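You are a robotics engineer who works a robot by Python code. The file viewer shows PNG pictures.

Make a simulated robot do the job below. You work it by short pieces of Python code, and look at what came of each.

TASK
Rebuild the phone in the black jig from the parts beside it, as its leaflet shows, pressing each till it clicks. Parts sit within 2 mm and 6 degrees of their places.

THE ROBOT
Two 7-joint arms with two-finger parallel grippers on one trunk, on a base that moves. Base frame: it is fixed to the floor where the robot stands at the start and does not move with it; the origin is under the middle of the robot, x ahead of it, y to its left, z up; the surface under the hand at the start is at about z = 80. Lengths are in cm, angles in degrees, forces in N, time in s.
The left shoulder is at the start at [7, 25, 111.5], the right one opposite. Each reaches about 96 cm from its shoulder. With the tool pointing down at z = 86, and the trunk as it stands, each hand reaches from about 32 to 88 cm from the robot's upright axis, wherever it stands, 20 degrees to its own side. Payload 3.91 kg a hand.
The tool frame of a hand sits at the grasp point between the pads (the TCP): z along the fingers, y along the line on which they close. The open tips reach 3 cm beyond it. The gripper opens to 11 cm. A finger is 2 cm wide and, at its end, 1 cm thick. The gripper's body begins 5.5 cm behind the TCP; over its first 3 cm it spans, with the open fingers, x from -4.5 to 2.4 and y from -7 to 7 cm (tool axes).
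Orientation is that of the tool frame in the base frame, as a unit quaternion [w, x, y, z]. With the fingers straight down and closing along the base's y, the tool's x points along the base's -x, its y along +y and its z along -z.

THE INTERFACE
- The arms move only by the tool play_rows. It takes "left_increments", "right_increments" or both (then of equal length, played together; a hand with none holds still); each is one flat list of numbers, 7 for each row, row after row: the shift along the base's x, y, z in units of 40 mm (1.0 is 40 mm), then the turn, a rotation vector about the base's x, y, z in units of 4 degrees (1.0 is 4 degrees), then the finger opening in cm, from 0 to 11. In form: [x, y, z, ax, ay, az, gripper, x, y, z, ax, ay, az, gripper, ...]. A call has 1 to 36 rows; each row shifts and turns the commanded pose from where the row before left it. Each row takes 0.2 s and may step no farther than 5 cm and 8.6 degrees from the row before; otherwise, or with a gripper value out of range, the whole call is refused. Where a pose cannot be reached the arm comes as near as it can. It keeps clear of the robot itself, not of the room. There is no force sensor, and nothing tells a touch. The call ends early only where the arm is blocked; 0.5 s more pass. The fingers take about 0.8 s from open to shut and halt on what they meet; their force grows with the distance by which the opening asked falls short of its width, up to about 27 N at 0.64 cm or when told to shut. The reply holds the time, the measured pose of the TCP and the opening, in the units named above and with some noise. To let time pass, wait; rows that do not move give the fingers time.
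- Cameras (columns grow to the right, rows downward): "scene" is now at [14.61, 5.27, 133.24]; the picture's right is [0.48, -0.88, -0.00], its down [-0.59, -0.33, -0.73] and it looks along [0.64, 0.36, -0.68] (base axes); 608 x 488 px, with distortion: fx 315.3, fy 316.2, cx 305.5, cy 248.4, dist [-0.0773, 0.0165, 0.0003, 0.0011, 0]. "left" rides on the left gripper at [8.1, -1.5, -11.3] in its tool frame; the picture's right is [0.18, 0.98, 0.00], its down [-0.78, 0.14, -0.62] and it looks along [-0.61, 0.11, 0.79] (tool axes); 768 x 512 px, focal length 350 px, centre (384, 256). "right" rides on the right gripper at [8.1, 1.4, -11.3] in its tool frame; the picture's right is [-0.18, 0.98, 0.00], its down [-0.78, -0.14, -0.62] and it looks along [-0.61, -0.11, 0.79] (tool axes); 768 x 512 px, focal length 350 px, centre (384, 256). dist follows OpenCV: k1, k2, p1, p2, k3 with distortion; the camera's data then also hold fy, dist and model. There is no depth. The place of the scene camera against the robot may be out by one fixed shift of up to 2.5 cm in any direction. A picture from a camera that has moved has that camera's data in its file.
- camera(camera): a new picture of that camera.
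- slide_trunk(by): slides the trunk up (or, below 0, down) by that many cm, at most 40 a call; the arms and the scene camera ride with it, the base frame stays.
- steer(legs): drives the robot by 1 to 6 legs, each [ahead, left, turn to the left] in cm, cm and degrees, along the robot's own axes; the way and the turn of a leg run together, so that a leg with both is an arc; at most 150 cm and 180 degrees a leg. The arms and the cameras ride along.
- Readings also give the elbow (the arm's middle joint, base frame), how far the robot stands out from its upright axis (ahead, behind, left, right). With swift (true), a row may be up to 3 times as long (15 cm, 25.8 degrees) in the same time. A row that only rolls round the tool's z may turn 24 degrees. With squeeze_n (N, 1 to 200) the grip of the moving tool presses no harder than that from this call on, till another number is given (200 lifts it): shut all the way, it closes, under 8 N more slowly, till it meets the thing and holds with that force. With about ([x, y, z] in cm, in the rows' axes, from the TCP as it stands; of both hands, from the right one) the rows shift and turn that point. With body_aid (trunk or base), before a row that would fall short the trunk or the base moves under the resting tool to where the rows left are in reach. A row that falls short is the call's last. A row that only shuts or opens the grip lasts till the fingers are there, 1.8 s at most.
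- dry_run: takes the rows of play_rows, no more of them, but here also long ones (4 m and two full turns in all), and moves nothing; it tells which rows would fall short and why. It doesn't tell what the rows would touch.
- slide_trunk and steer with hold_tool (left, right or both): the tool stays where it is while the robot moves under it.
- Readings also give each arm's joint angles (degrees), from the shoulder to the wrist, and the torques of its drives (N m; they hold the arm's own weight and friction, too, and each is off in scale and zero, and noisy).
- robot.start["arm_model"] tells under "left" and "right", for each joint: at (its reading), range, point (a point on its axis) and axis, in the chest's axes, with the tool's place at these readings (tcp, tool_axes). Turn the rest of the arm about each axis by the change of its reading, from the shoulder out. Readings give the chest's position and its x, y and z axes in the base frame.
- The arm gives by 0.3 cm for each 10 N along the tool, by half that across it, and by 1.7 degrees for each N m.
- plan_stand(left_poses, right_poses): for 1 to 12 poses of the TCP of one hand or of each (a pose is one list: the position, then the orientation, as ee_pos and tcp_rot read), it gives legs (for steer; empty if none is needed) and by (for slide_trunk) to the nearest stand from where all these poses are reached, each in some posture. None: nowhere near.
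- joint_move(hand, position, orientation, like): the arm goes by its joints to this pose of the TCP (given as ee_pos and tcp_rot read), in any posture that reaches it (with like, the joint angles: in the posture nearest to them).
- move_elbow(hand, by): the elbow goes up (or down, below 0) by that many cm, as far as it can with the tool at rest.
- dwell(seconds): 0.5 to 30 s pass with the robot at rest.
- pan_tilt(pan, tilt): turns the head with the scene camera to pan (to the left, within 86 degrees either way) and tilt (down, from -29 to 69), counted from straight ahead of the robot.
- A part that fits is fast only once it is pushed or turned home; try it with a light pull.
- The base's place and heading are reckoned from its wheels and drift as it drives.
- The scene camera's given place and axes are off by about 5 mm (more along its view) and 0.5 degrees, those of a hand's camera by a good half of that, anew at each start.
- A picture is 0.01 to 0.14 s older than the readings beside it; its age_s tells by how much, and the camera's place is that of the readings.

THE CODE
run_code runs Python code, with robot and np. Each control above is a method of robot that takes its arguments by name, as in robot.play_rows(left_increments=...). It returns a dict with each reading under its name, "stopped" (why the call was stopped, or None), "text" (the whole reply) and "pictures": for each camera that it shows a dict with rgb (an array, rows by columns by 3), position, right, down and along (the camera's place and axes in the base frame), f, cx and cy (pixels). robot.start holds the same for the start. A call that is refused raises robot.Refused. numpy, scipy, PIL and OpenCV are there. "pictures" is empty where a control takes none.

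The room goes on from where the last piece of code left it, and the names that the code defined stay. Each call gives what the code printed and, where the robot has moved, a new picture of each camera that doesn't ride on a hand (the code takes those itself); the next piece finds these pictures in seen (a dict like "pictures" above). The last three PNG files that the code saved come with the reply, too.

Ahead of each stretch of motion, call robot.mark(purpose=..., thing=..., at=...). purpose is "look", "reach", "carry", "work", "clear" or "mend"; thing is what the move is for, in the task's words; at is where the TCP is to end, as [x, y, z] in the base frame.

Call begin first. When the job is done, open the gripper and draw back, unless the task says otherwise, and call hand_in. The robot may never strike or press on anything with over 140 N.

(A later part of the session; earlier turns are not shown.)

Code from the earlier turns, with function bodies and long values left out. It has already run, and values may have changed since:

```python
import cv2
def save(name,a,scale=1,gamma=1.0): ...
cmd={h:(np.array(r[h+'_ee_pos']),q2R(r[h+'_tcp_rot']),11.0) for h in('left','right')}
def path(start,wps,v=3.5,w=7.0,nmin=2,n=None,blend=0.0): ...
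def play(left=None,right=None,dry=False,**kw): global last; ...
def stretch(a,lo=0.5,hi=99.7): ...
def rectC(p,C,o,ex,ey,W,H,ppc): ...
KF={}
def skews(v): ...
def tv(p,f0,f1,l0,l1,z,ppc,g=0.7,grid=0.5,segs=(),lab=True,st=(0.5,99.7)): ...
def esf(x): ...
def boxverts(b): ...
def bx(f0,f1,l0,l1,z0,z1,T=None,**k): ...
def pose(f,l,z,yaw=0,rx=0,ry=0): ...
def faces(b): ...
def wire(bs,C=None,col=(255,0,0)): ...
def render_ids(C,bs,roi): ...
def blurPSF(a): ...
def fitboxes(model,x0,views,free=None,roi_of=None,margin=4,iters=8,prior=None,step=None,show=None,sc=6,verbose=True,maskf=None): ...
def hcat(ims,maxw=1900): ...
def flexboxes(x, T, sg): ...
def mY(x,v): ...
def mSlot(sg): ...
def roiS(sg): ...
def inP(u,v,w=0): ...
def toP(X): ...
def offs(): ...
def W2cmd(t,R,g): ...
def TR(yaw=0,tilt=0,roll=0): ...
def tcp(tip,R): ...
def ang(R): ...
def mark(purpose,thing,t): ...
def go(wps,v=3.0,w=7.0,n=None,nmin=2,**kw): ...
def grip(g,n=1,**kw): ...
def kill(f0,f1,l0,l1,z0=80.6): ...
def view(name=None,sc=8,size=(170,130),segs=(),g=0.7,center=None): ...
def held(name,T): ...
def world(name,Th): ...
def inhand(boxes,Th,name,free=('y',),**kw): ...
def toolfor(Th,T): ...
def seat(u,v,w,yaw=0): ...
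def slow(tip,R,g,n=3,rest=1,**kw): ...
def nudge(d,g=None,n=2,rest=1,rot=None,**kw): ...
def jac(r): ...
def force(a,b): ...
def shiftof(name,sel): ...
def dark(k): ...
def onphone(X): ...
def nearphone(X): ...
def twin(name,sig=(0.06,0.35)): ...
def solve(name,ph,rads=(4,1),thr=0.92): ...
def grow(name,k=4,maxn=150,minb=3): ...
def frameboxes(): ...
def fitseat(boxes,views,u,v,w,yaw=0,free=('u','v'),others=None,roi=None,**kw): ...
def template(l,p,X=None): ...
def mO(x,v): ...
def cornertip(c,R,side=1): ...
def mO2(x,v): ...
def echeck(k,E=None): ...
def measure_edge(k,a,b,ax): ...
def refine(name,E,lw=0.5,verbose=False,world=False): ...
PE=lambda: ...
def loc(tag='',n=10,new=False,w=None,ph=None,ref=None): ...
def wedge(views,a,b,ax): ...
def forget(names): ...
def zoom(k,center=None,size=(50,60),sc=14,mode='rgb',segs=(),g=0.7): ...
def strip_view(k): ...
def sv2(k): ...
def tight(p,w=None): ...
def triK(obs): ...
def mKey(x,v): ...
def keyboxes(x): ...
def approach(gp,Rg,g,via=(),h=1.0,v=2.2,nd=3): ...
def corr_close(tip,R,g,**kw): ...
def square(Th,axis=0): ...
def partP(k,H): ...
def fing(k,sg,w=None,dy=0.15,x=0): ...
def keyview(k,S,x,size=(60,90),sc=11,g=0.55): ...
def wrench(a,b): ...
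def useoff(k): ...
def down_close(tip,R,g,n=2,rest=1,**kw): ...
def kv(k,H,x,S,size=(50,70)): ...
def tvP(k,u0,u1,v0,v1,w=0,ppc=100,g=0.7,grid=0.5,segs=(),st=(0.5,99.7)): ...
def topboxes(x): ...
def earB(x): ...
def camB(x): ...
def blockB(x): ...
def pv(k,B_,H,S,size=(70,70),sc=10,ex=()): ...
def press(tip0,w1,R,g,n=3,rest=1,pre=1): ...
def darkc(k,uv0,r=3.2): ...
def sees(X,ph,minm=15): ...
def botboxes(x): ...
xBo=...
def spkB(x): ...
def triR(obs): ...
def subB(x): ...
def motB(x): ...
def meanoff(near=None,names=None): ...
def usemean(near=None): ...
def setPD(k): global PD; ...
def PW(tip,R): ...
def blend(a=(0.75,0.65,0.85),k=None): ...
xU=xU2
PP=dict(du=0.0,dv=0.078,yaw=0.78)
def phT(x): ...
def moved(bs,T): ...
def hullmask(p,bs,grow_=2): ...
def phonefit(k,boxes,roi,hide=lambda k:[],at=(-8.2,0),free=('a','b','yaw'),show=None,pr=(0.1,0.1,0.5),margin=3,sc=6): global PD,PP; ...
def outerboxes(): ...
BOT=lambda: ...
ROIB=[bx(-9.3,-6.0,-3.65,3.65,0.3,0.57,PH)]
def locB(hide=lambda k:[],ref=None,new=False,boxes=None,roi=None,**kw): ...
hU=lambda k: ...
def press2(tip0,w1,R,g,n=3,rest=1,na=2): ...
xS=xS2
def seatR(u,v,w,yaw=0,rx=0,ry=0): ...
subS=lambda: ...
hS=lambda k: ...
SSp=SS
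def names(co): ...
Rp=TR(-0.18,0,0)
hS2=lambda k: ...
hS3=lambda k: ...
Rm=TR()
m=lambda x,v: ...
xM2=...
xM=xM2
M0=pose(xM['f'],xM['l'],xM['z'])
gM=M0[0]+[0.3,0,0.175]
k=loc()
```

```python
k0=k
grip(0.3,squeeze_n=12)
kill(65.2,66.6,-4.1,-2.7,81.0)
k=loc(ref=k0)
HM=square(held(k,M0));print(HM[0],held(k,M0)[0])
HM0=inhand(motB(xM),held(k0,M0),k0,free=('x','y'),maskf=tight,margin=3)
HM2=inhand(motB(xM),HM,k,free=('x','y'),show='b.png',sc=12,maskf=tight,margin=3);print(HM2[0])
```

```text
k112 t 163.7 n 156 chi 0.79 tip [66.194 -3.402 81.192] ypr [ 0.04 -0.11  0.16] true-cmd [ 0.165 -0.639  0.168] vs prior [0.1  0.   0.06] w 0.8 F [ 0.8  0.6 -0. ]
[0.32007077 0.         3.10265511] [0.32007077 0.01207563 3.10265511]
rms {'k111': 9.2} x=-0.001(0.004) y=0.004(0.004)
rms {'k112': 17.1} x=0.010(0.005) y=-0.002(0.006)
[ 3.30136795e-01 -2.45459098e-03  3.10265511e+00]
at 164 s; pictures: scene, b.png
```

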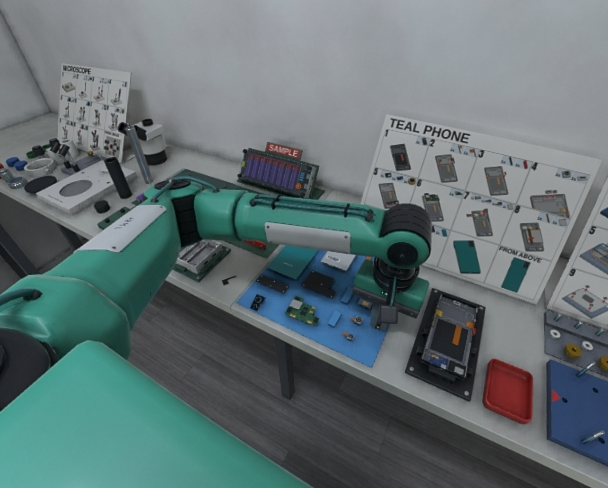

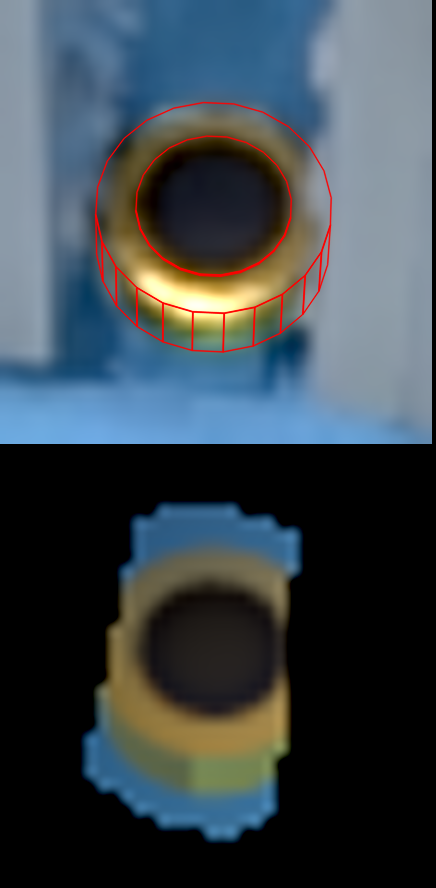

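```python
HM=(np.array([0.325,0,3.105]),HM[1])
SM=seat(-8.167,2.985,0);tp,Rp=toolfor(HM,seatR(-8.167,2.985,0.68,rx=10));tw,Rw=PW(tp,Rp)
mark('carry','vibration motor',tcp(tw-[0,0,0.32],Rw))
t0=KF[k]['tip'];usemean(tw);lag=np.array([-0.05,-0.1,0])
go([(t0+[0,0,1.2],Rm,0.3),(t0+[-0.6,-3,2.6],TR(0,0,4),0.3),(tw+[0.1,0.6,1.0],Rw,0.3),(tw+lag,Rw,0.3)],v=2.2)
spkS=lambda:[dict(b,g=50+i) for i,b in enumerate(spkB(xS)(seat(-8.165,-2.125,0)))]
subS=lambda:[dict(b,g=40+i) for i,b in enumerate(subB(xU)(seat(-8.165,0.905,0.098,0.9)))]
hM=lambda k:motB(xM)(world(k,HM))
BOT2=lambda:BOT()+spkS()+subS()
k=locB(hM,boxes=BOT2(),show='b.png');kref=k;print(partP(k,HM))
HM2=inhand(motB(xM),HM,k,free=('x','y'),maskf=tight,margin=3);print(HM2[0])
save('a.png',pv(k,motB(xM),HM,SM,size=(100,80),sc=9,ex=botboxes(xBo)[1:11]))
```

```text
k113 t 165.7 n 308 chi 1.05 tip [ 63.413 -12.984  82.674] ypr [-0.26 -0.16  9.84] true-cmd [ 0.059 -0.508  0.178] vs prior [0.12 0.04 0.09] w 0.8 F 
rms {'k113': 8.1} a=-0.000(0.001) b=-0.001(0.001) yaw=-0.021(0.020)
   phonefit {'du': -0.019, 'dv': 0.045, 'yaw': -0.021} tip in P [-8.078  2.769  0.756] [-0.24 -0.16  9.84]
(array([-8.404,  2.788,  0.653]), array([-0.08,  0.05,  9.84]))
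rms {'k113p': 16.8} x=-0.000(0.005) y=0.002(0.006)
[3.24812673e-01 2.23804033e-03 3.10500000e+00]
at 166 s; pictures: scene, b.png, a.png
```

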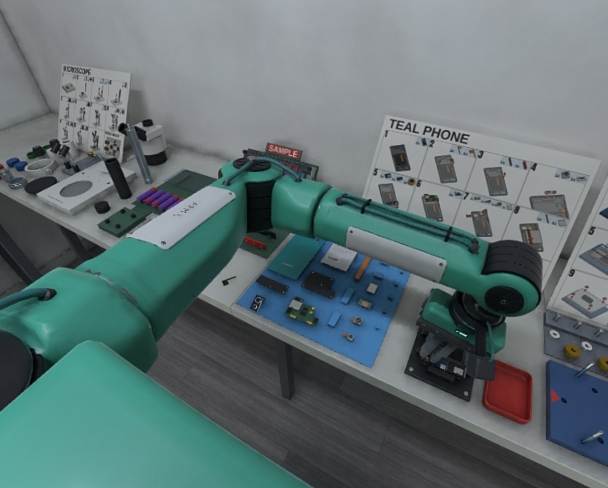

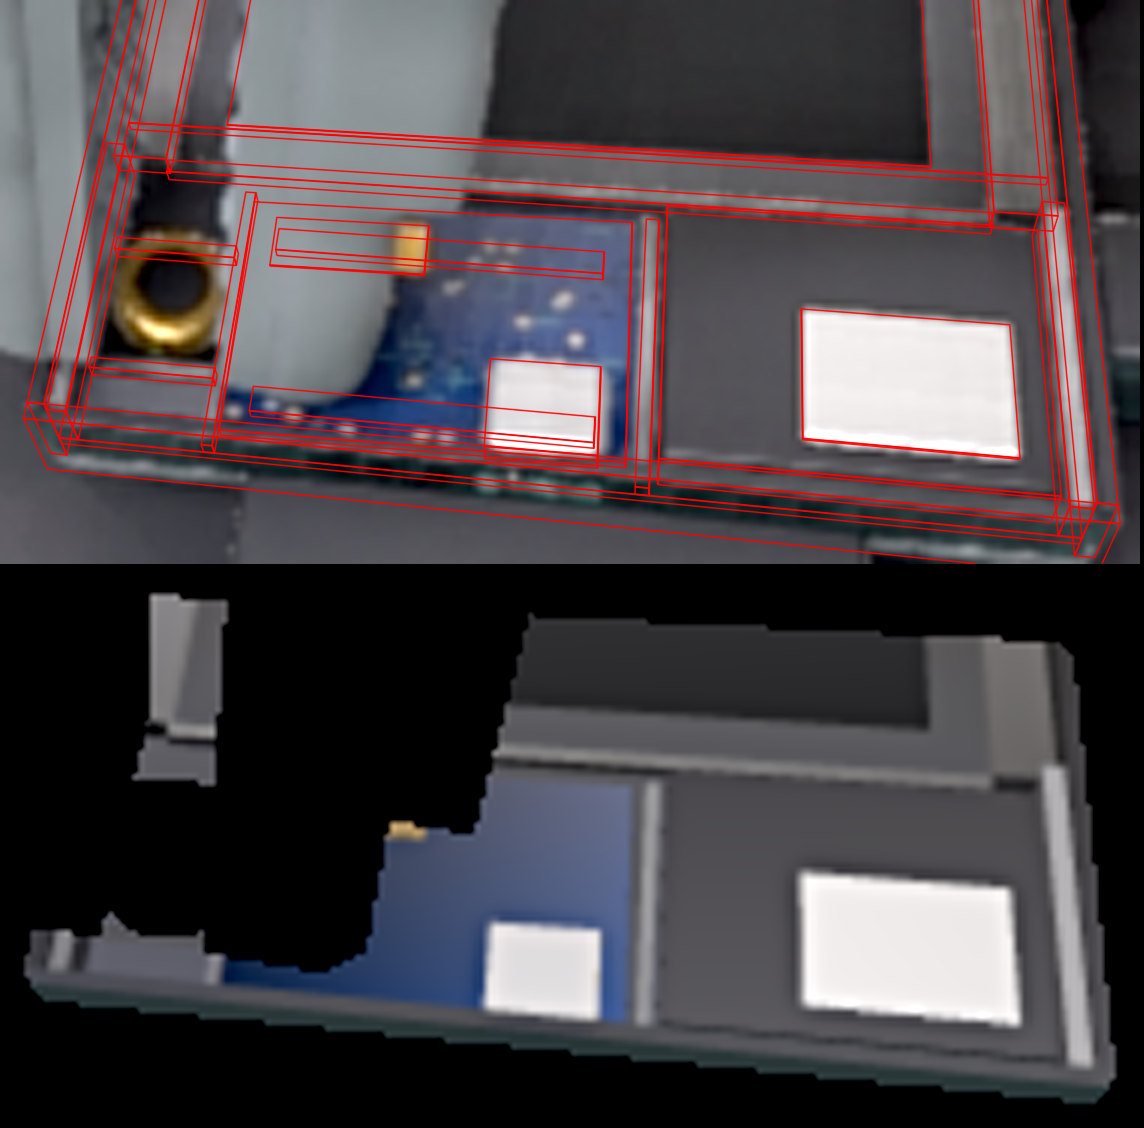

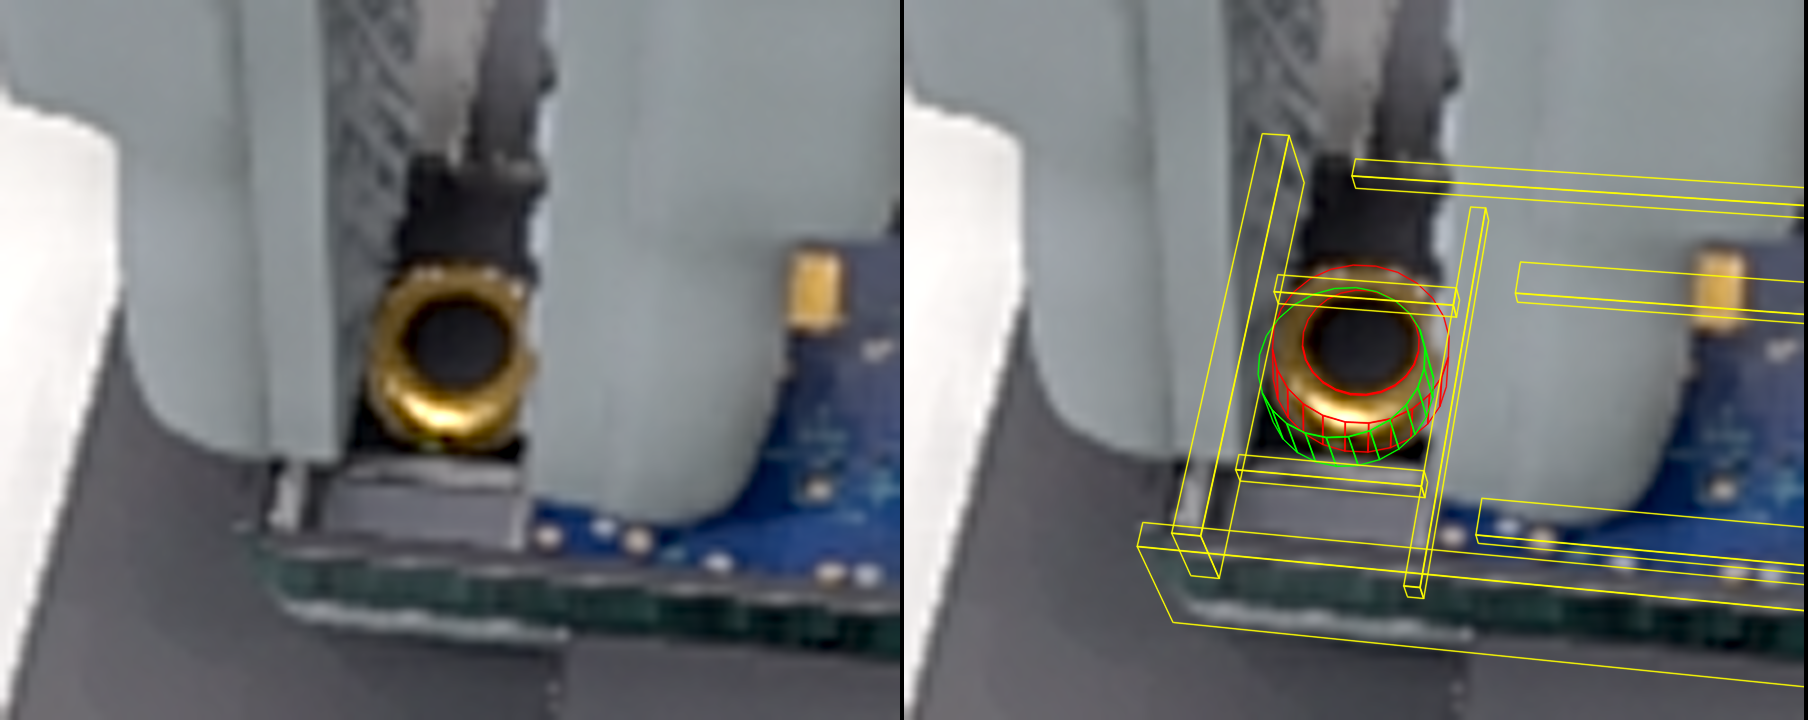

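```python
blend()
tp,Rp=toolfor(HM,seatR(-8.167,2.98,0.40,rx=10))
slow(tp,Rp,0.3,n=2,rest=0)
k=locB(hM,boxes=BOT2(),ref=kref);print(partP(k,HM),fing(k,1,dy=0.25),fing(k,-1,dy=0.7))
```

```text
k114 t 166.4 n 309 chi 1.07 tip [ 63.669 -12.911  82.376] ypr [-0.28 -0.15  9.78] true-cmd [ 0.125 -0.584  0.139] vs prior [ 0.13 -0.02  0.05] w 0.8 F [ 0.3 -0.4 -0.4]
rms {'k114': 8.3} a=0.006(0.001) b=-0.073(0.001) yaw=0.488(0.020)
   phonefit {'du': -0.013, 'dv': 0.045, 'yaw': 0.488} tip in P [-7.803  2.913  0.458] [-0.76 -0.15  9.78]
(array([-8.128,  2.934,  0.355]), array([-0.6 ,  0.04,  9.78])) [-7.796  3.554  0.568] [-7.814  1.829  0.271]
at 166 s; pictures: scene
```

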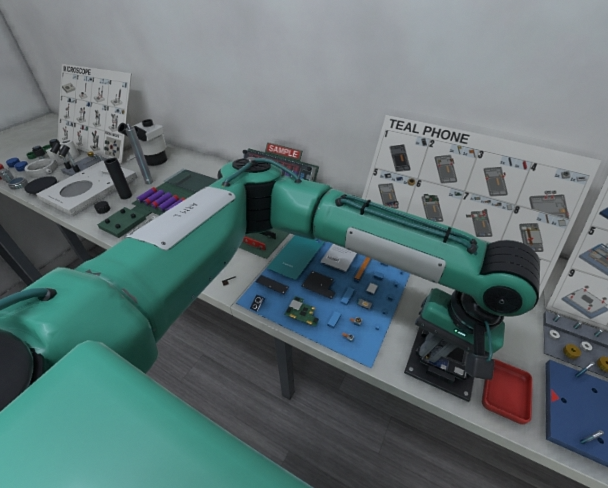

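```python
nudge([-0.035,0.055,0.045],n=1,rest=0)
k=locB(hM,boxes=BOT2(),ref=kref);print(partP(k,HM),fing(k,1,dy=0.25),fing(k,-1,dy=0.7))
```

```text
k115 t 166.9 n 291 chi 0.97 tip [ 63.667 -12.805  82.4  ] ypr [-0.27 -0.15  9.81] true-cmd [ 0.158 -0.534  0.118] vs prior [ 0.11  0.06 -0.01] w 0.8 F [ 0.3 -0.3 -1.2]
rms {'k115': 8.3} a=-0.003(0.001) b=-0.010(0.001) yaw=0.384(0.017)
   phonefit {'du': -0.016, 'dv': 0.019, 'yaw': 0.384} tip in P [-7.806  3.03   0.482] [-0.66 -0.15  9.81]
(array([-8.131,  3.051,  0.379]), array([-0.5 ,  0.04,  9.81])) [-7.8    3.671  0.593] [-7.816  1.947  0.294]
at 167 s; pictures: scene
```

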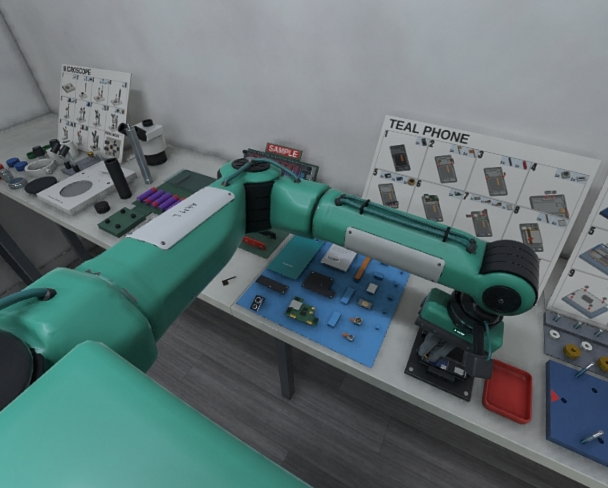

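```python
nudge([-0.035,-0.055,0.0],n=1,rest=0)
k=locB(hM,boxes=BOT2(),ref=kref);print(partP(k,HM),fing(k,1,dy=0.25),fing(k,-1,dy=0.7))
```

```text
k116 t 167.2 n 294 chi 0.93 tip [ 63.665 -12.803  82.403] ypr [-0.28 -0.15  9.78] true-cmd [ 0.191 -0.476  0.122] vs prior [ 0.11  0.07 -0.  ] w 0.8 F [ 0.2 -0.4 -0.3]
rms {'k116': 8.3} a=0.000(0.001) b=0.000(0.001) yaw=0.349(0.017)
   phonefit {'du': -0.016, 'dv': 0.014, 'yaw': 0.349} tip in P [-7.81   3.033  0.485] [-0.63 -0.15  9.78]
(array([-8.135,  3.053,  0.382]), array([-0.47,  0.04,  9.78])) [-7.805  3.673  0.596] [-7.819  1.949  0.298]
at 167 s; pictures: scene
```

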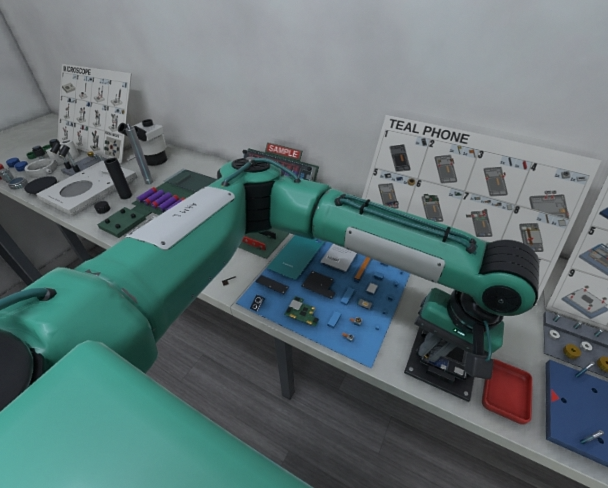

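```python
c=cmd['left'];P2=(c[0],c[1],1.15)
mark('work','vibration motor',tcp(inP(-8.0,2.9,0.31),TR()))
Rr_=TR(-0.18,0,4);P3=W2cmd(tcp(inP(-7.85,2.9,1.0),Rr_),Rr_,1.15)
play([c,P2,P2]+path(P2,[P3],n=2),squeeze_n=200)
hM2=lambda k:moved(motB(xM)(seat(-8.167,2.985,0.1)),phT(PP))
k=locB(hM2,boxes=BOT2(),ref=kref);kref=k
e=fitseat(motB(xM),[k],-8.167,2.985,0.1,0,free=('u','v'),others=botboxes(xBo)+subS(),show='b.png',sc=12,maskf=tight,margin=3)
save('a.png',hcat([zoom(k,center=SM[0],size=(60,60),sc=12),zoom(k,center=SM[0],size=(60,60),sc=12,segs=wire(motB(xM)(seat(-8.167,2.985,0.1)),KF[k]['C'],(0,255,0))+wire(botboxes(xBo)[3:10],KF[k]['C'],(255,255,0)))]))
```

```text
k117 t 168.6 n 372 chi 1.02 tip [ 63.604 -12.794  83.037] ypr [0.01 0.14 4.4 ] true-cmd [ 0.16  -0.355  0.239] vs prior [ 0.07 -0.05  0.04] w 1.19 F [ 0.4  0.2 -0.6]
rms {'k117': 7.4} a=0.001(0.001) b=-0.002(0.001) yaw=0.326(0.018)
   phonefit {'du': -0.015, 'dv': 0.009, 'yaw': 0.326} tip in P [-7.873  3.043  1.119] [-0.31  0.14  4.4 ]
rms {'k117p': 13.0} u=-8.130(0.003) v=2.954(0.003)
at 169 s; pictures: scene, b.png, a.png
```

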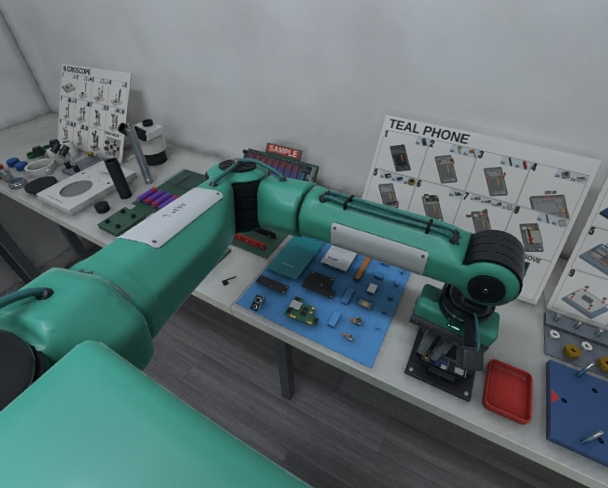

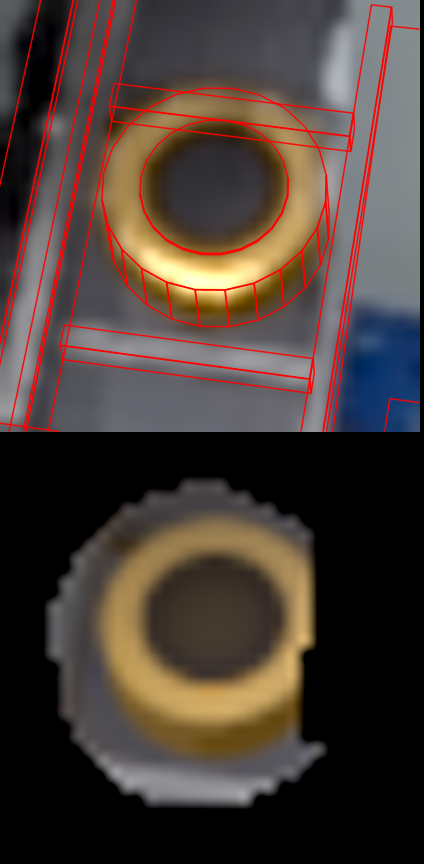

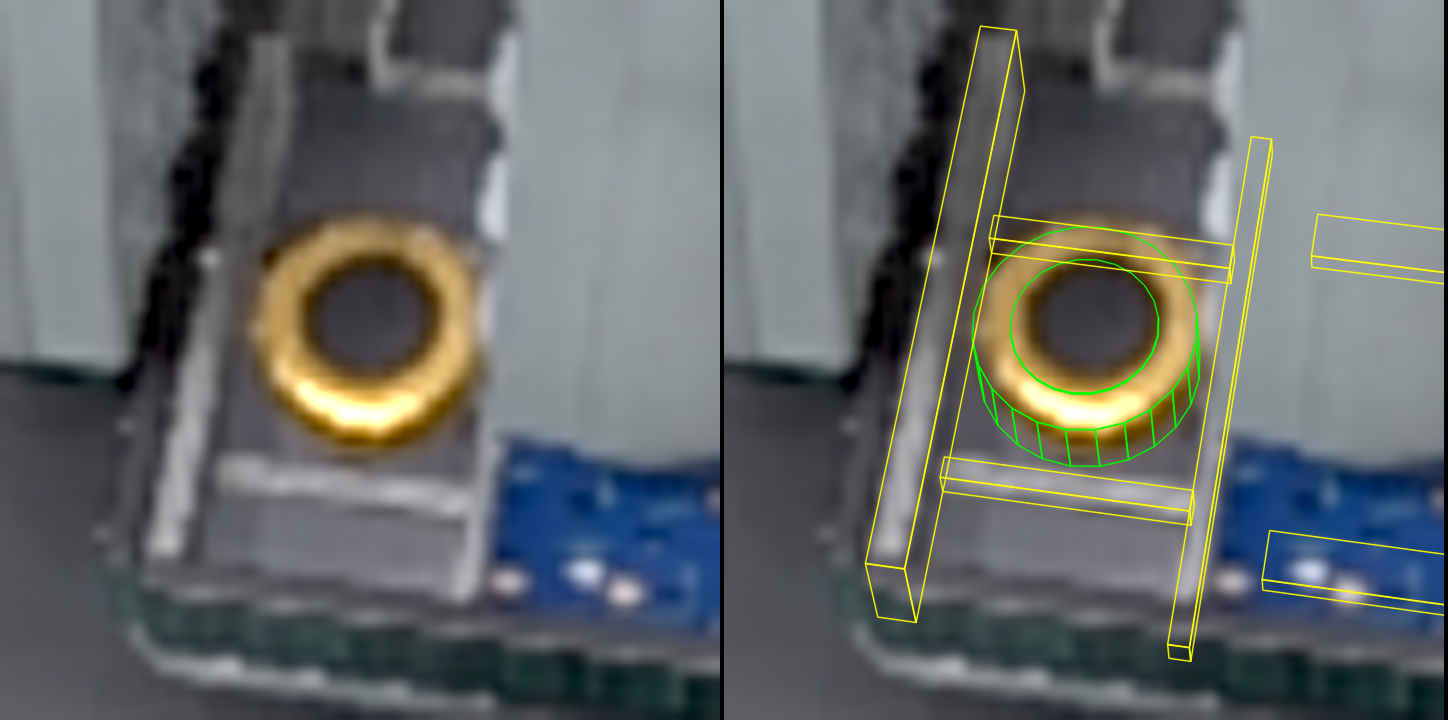

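```python
Rp=TR(-0.18,0,0);blend()
slow(inP(-8.05,3.27+1.2,0.72),Rp,2.4,n=3,rest=1)
k=locB(hM2,boxes=BOT2(),ref=kref);kref=k;print(fing(k,-1,dy=0))
save('a.png',view(k,sc=7))
```

```text
k118 t 169.9 n 288 chi 1.18 tip [ 63.502 -11.398  82.479] ypr [ 0.31 -0.25  0.16] true-cmd [ 0.26  -0.422  0.074] vs prior [ 0.15 -0.03  0.02] w 2.37 F [-0.2 -0.2  1.1]
rms {'k118': 7.0} a=-0.003(0.001) b=-0.003(0.000) yaw=0.389(0.015)
   phonefit {'du': -0.019, 'dv': 0.015, 'yaw': 0.389} tip in P [-7.963  4.443  0.561] [-0.08 -0.25  0.16]
[-7.961  3.258  0.558]
at 170 s; pictures: scene, a.png
```

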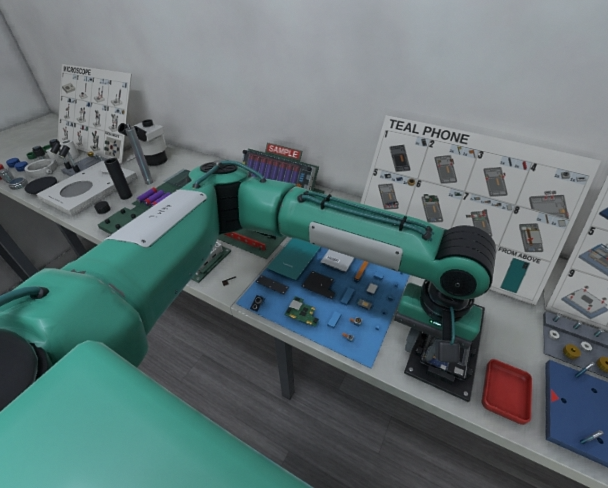

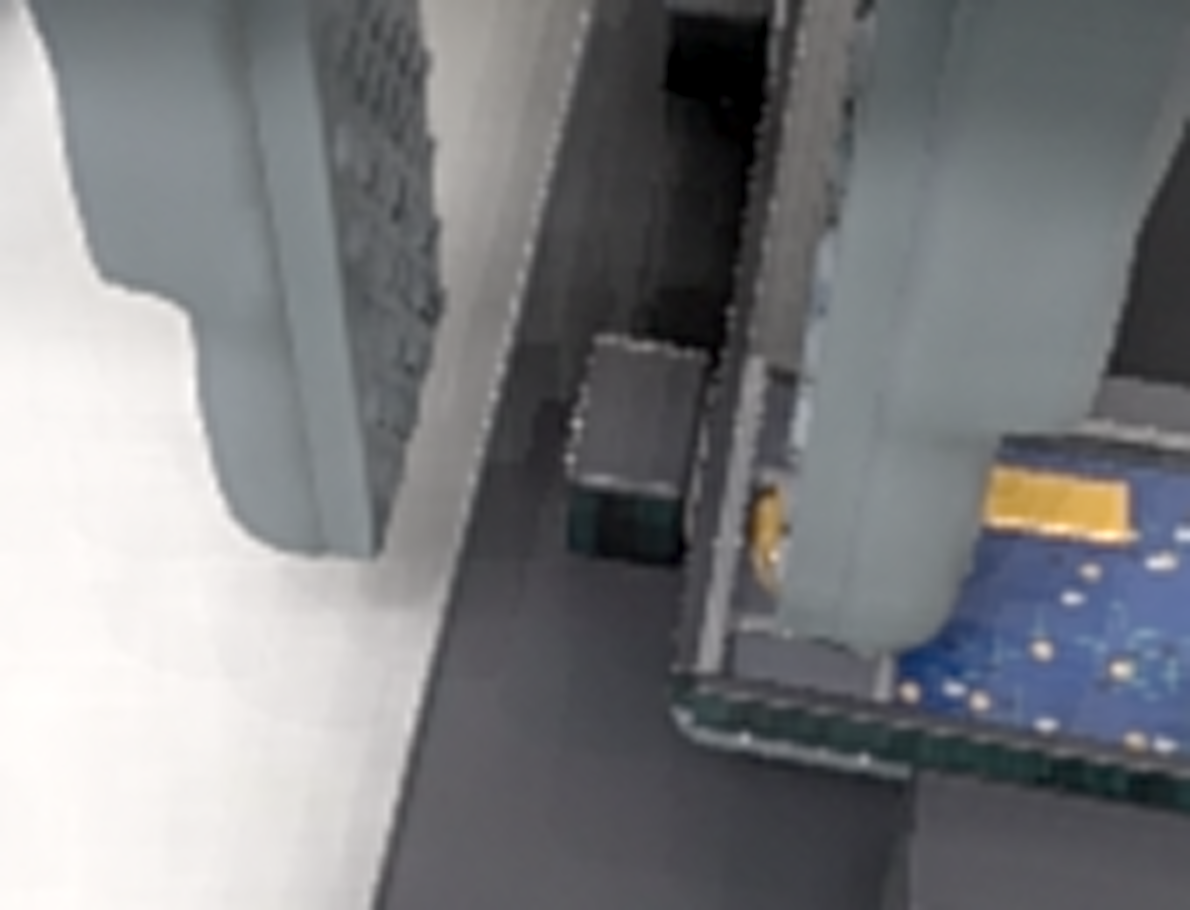

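```python
nudge([-0.03,0,-0.72],n=3,rest=1)
k=loc(ph=False,ref=kref);forget([k+'p']);KF.pop(k+'p',None)
k=phonefit(k,BOT2(),ROIB,hide=hM2,margin=2,show='b.png');print(fing(k,-1,dy=0.3))
```

```text
k119 t 170.7 n 271 chi 1.10 tip [ 63.466 -11.436  82.22 ] ypr [ 0.24 -0.15  0.05] true-cmd [ 0.249 -0.453  0.535] vs prior [ 0.1  -0.07  0.05] w 2.32 F [-1.7  3.  11. ]
rms {'k119': 6.6} a=-0.001(0.001) b=0.000(0.000) yaw=0.396(0.015)
   phonefit {'du': -0.02, 'dv': 0.016, 'yaw': 0.396} tip in P [-7.998  4.405  0.302] [-0.16 -0.15  0.05]
[-7.997  2.945  0.301]
at 171 s; pictures: scene, b.png
```

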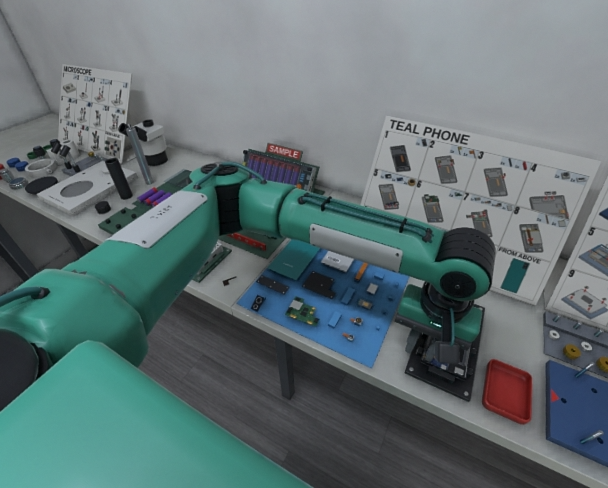

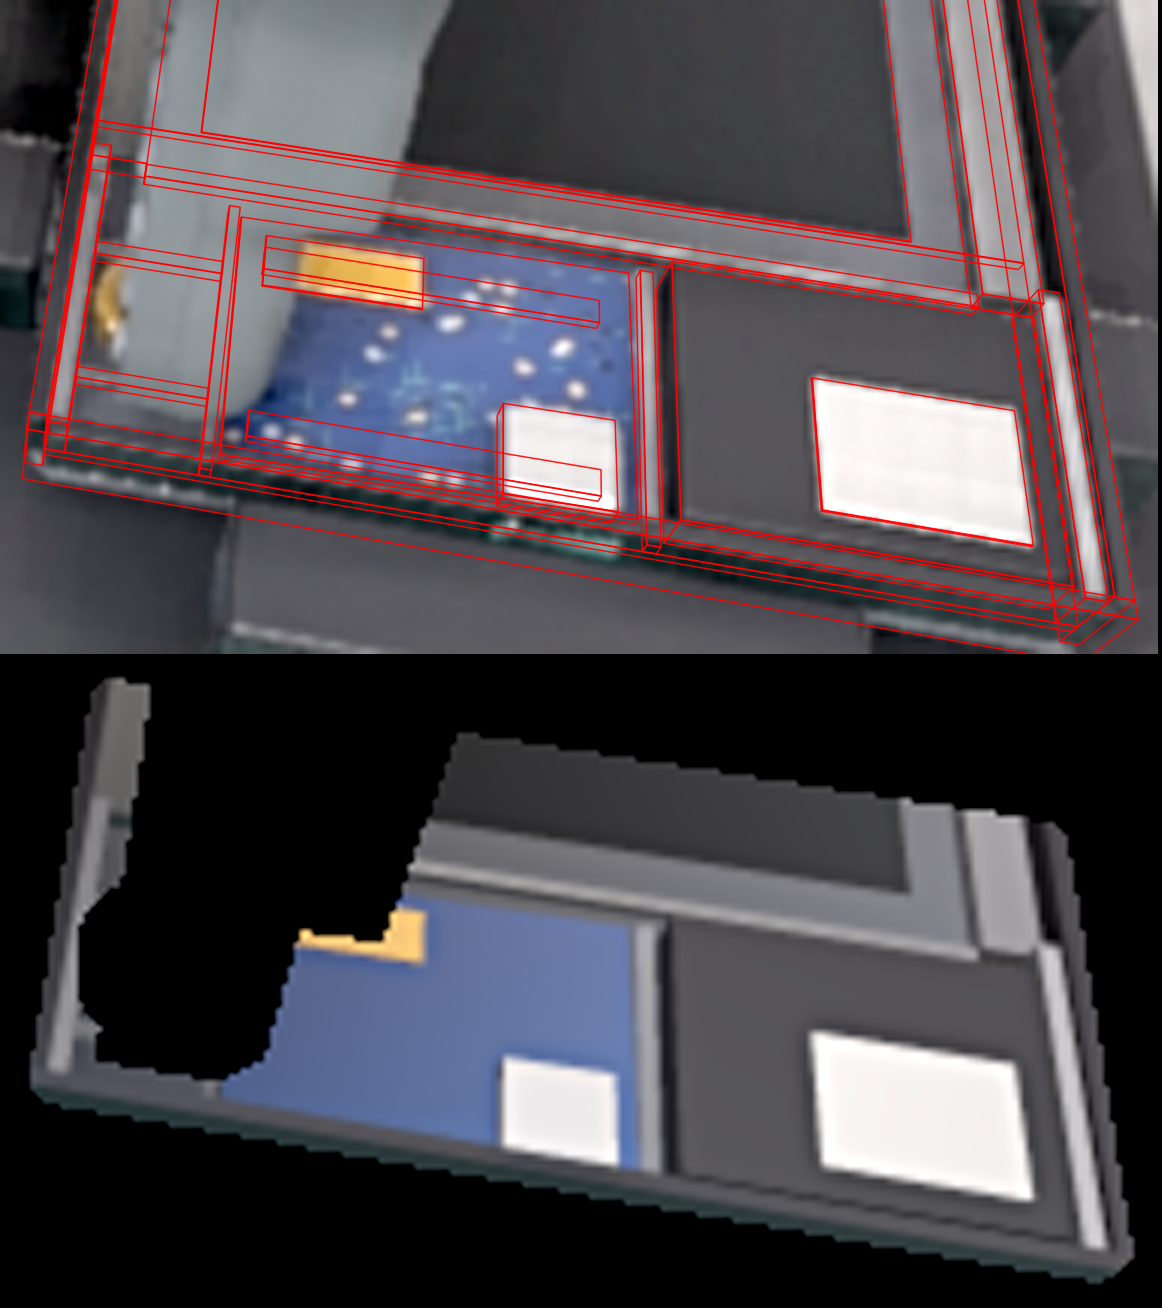

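```python
print(sees(np.array([63,11,81.2]),False,60))
save('a.png',hcat([tv(kk,60,67.5,6,15,81.2,100) for kk in ('M2','k111')]))
save('b.png',KF['M2']['rgb'][::-1,::-1],2,0.8)
save('c.png',KF['k14']['rgb'][::-1,::-1],2,0.8)
```

```text
[('k1', 15.9, [-1.0, -7.0, 14.0]), ('k13', 21.6, [-8.0, -14.0, 14.0]), ('k14', 18.3, [-13.0, -8.0, 10.0]), ('k15', 17.5, [-13.0, -8.0, 9.0]), ('k16', 17.7, [-13.0, -8.0, 9.0]), ('k17', 19.0, [-12.0, -9.0, 11.0]), ('k18', 18.4, [-13.0, -8.0, 10.0]), ('k19', 17.1, [-13.0, -7.0, 9.0]), ('k20', 17.1, [-13.0, -7.0, 9.0]), ('k110', 22.1, [-5.0, -16.0, 15.0])]
at 171 s; pictures: a.png, b.png, c.png
```

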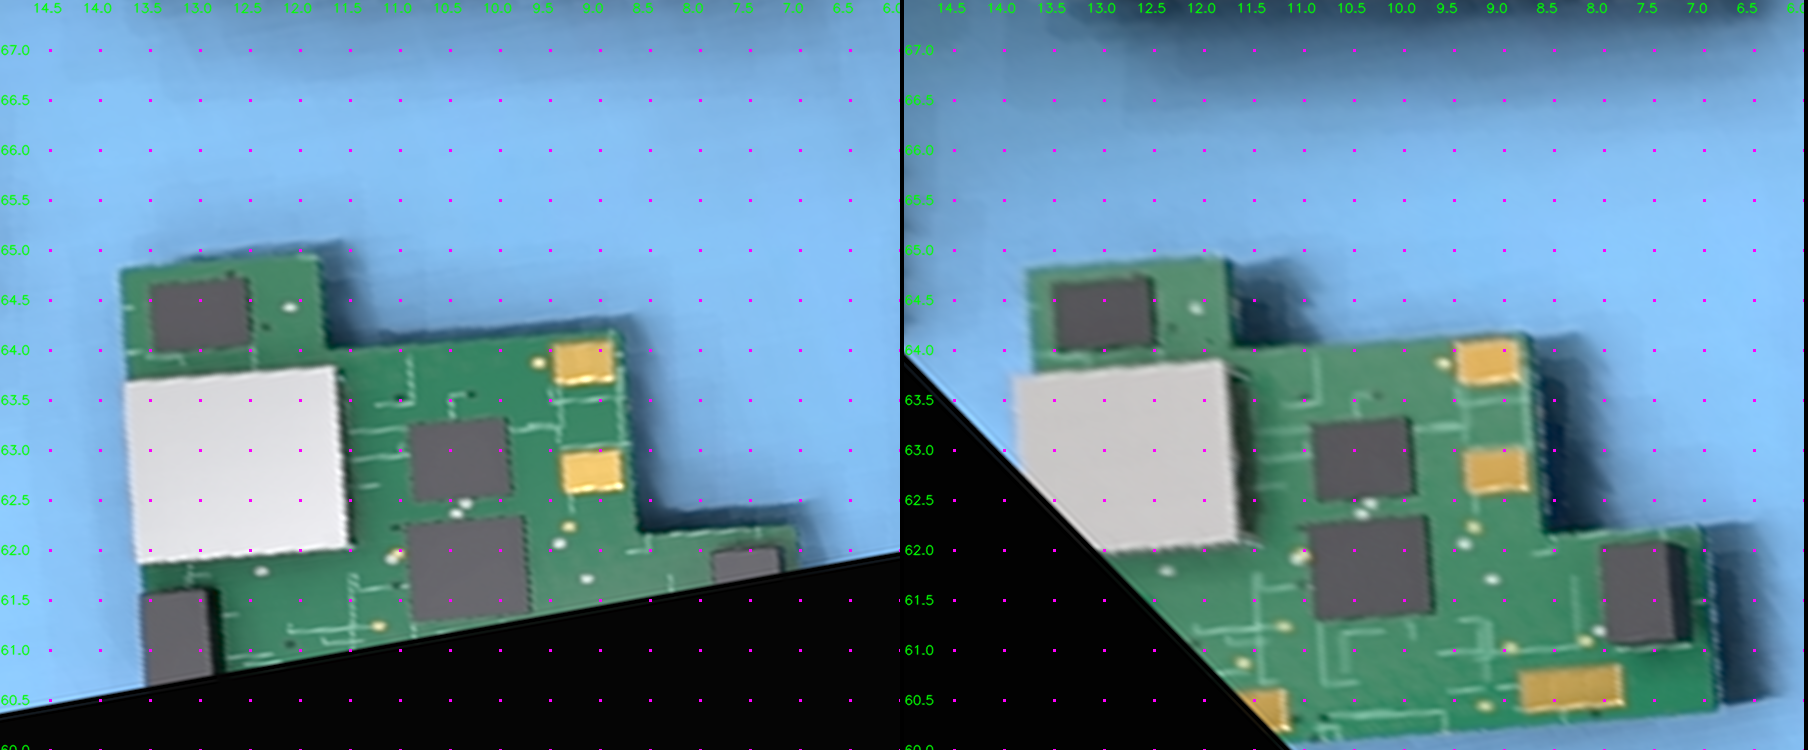

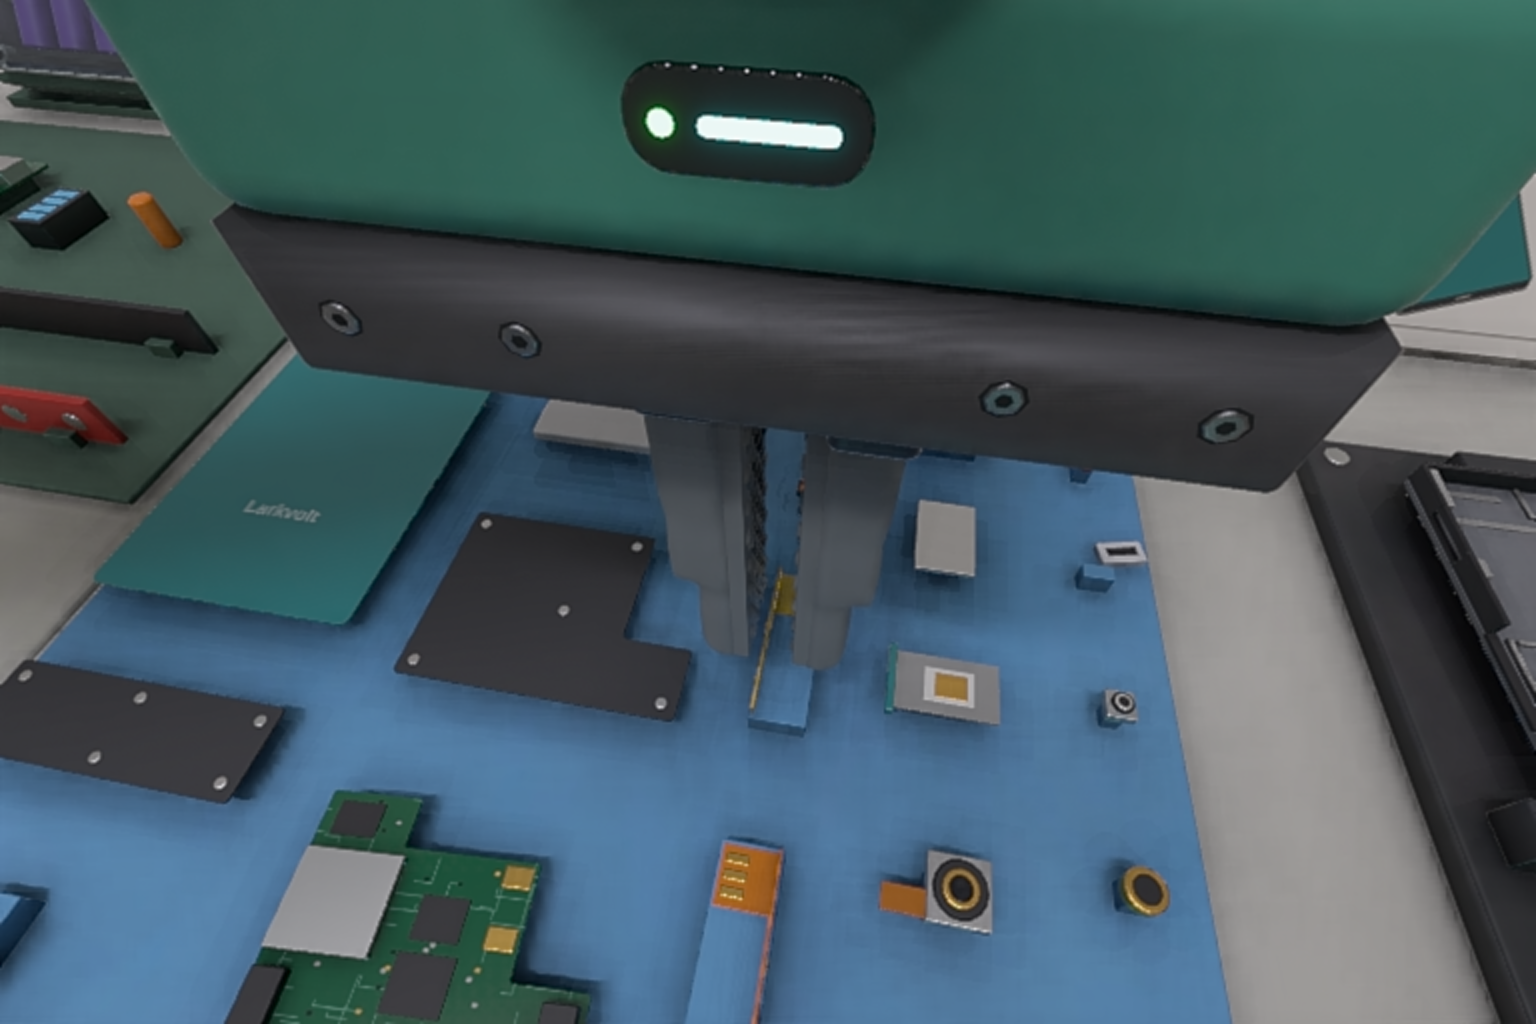

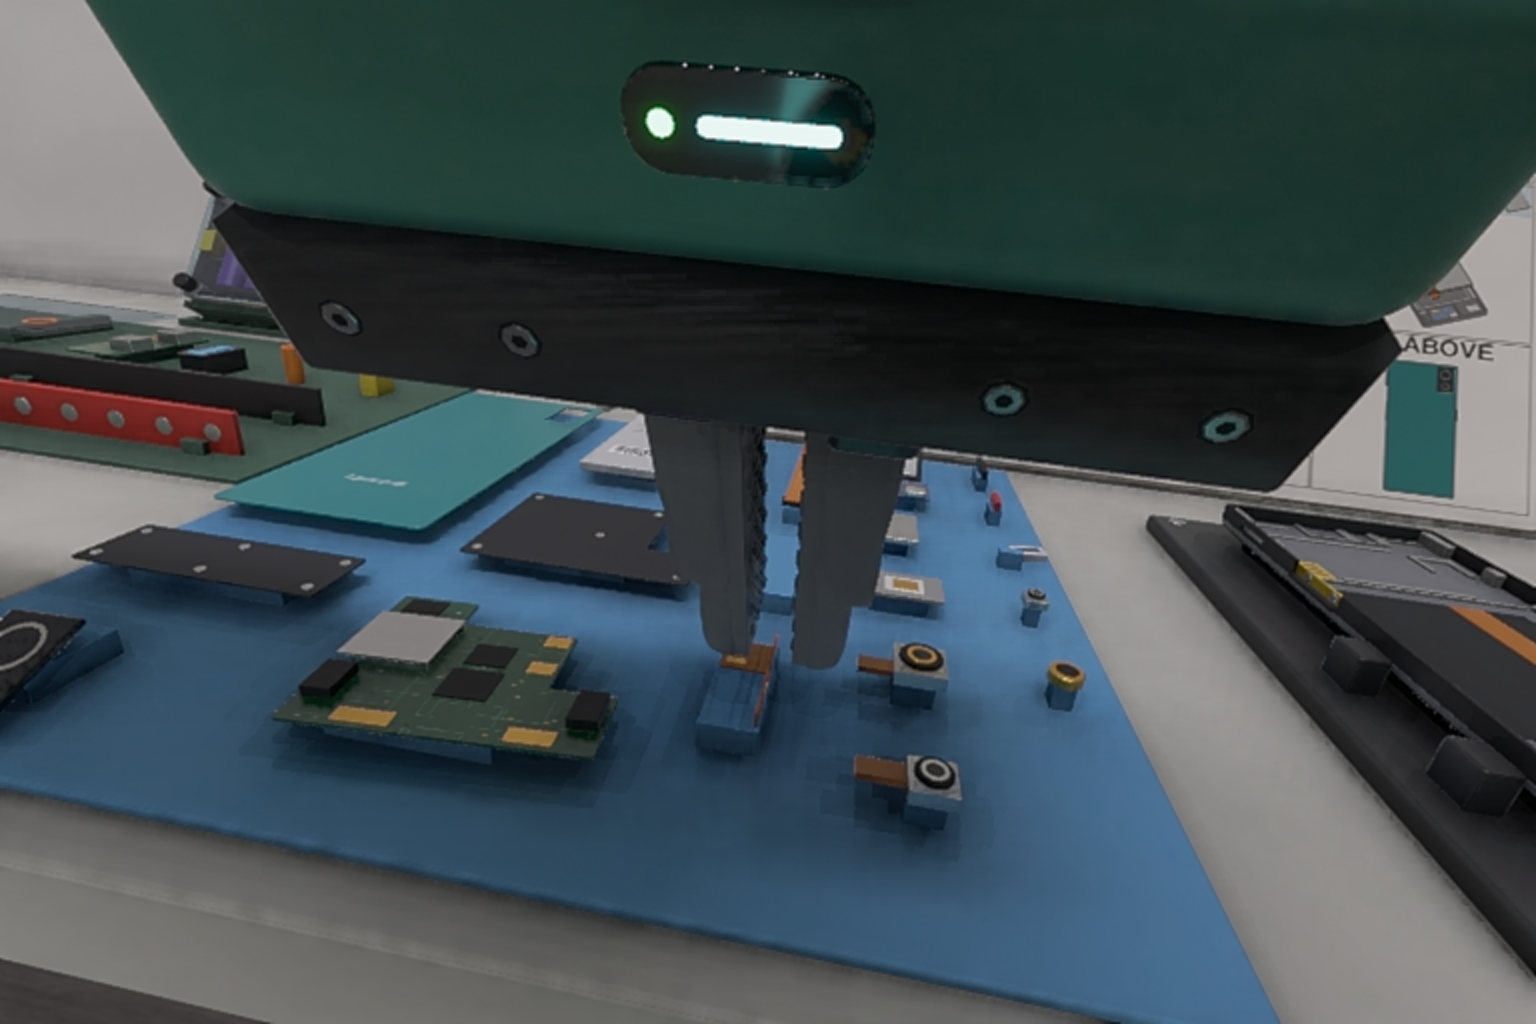

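```python
def tvT(k,T,u0,u1,v0,v1,w=0,ppc=100,g=0.7,grid=0.5,segs=(),st=(0.5,99.7)):
    p=KF[k];a=rectC(p,p['C'],T[0]+T[1]@[u1,v1,w],T[1]@[0,-1,0],T[1]@[-1,0,0],v1-v0,u1-u0,ppc)
    im=np.ascontiguousarray((255*(np.clip(stretch(a,*st),0,255)/255)**g).astype(np.uint8))
    if grid:
        for f_ in np.arange(np.ceil(u0/grid)*grid,u1,grid):
            for l_ in np.arange(np.ceil(v0/grid)*grid,v1,grid):
                x_,y_=int(round((v1-l_)*ppc)),int(round((u1-f_)*ppc)); im[max(y_-1,0):y_+2,max(x_-1,0):x_+2]=(255,0,255)
            cv2.putText(im,'%.1f'%f_,(0,int((u1-f_)*ppc)+4),0,0.42,(255,0,0),1,cv2.LINE_AA)
        for l_ in np.arange(np.ceil(v0/grid)*grid,v1,grid): cv2.putText(im,'%.1f'%l_,(int((v1-l_)*ppc)-18,12),0,0.42,(255,0,0),1,cv2.LINE_AA)
    loc_=lambda X:(np.asarray(X,float)-T[0])@T[1];c=loc_(p['C'][1])
    for sg in segs:
        P=loc_([sg[0],sg[1]]);Q=c+(P-c)*((w-c[2])/(P[:,2]-c[2]))[:,None];uv=np.c_[(v1-Q[:,1])*ppc,(u1-Q[:,0])*ppc]
        cv2.line(im,tuple((uv[0]*16).astype(int).tolist()),tuple((uv[1]*16).astype(int).tolist()),sg[2] if len(sg)>2 else (255,0,0),1,cv2.LINE_AA,4)
    return im
Q0=pose(60.19,10.16,81.09,3.7)
save('a.png',np.vstack([hcat([tvT(kk,Q0,-0.6,5.4,-3.8,3.8,0.09,124) for kk in ks]) for ks in (('k1','k110'),('k19','k13'))]))
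```

```text
at 171 s; pictures: a.png
```

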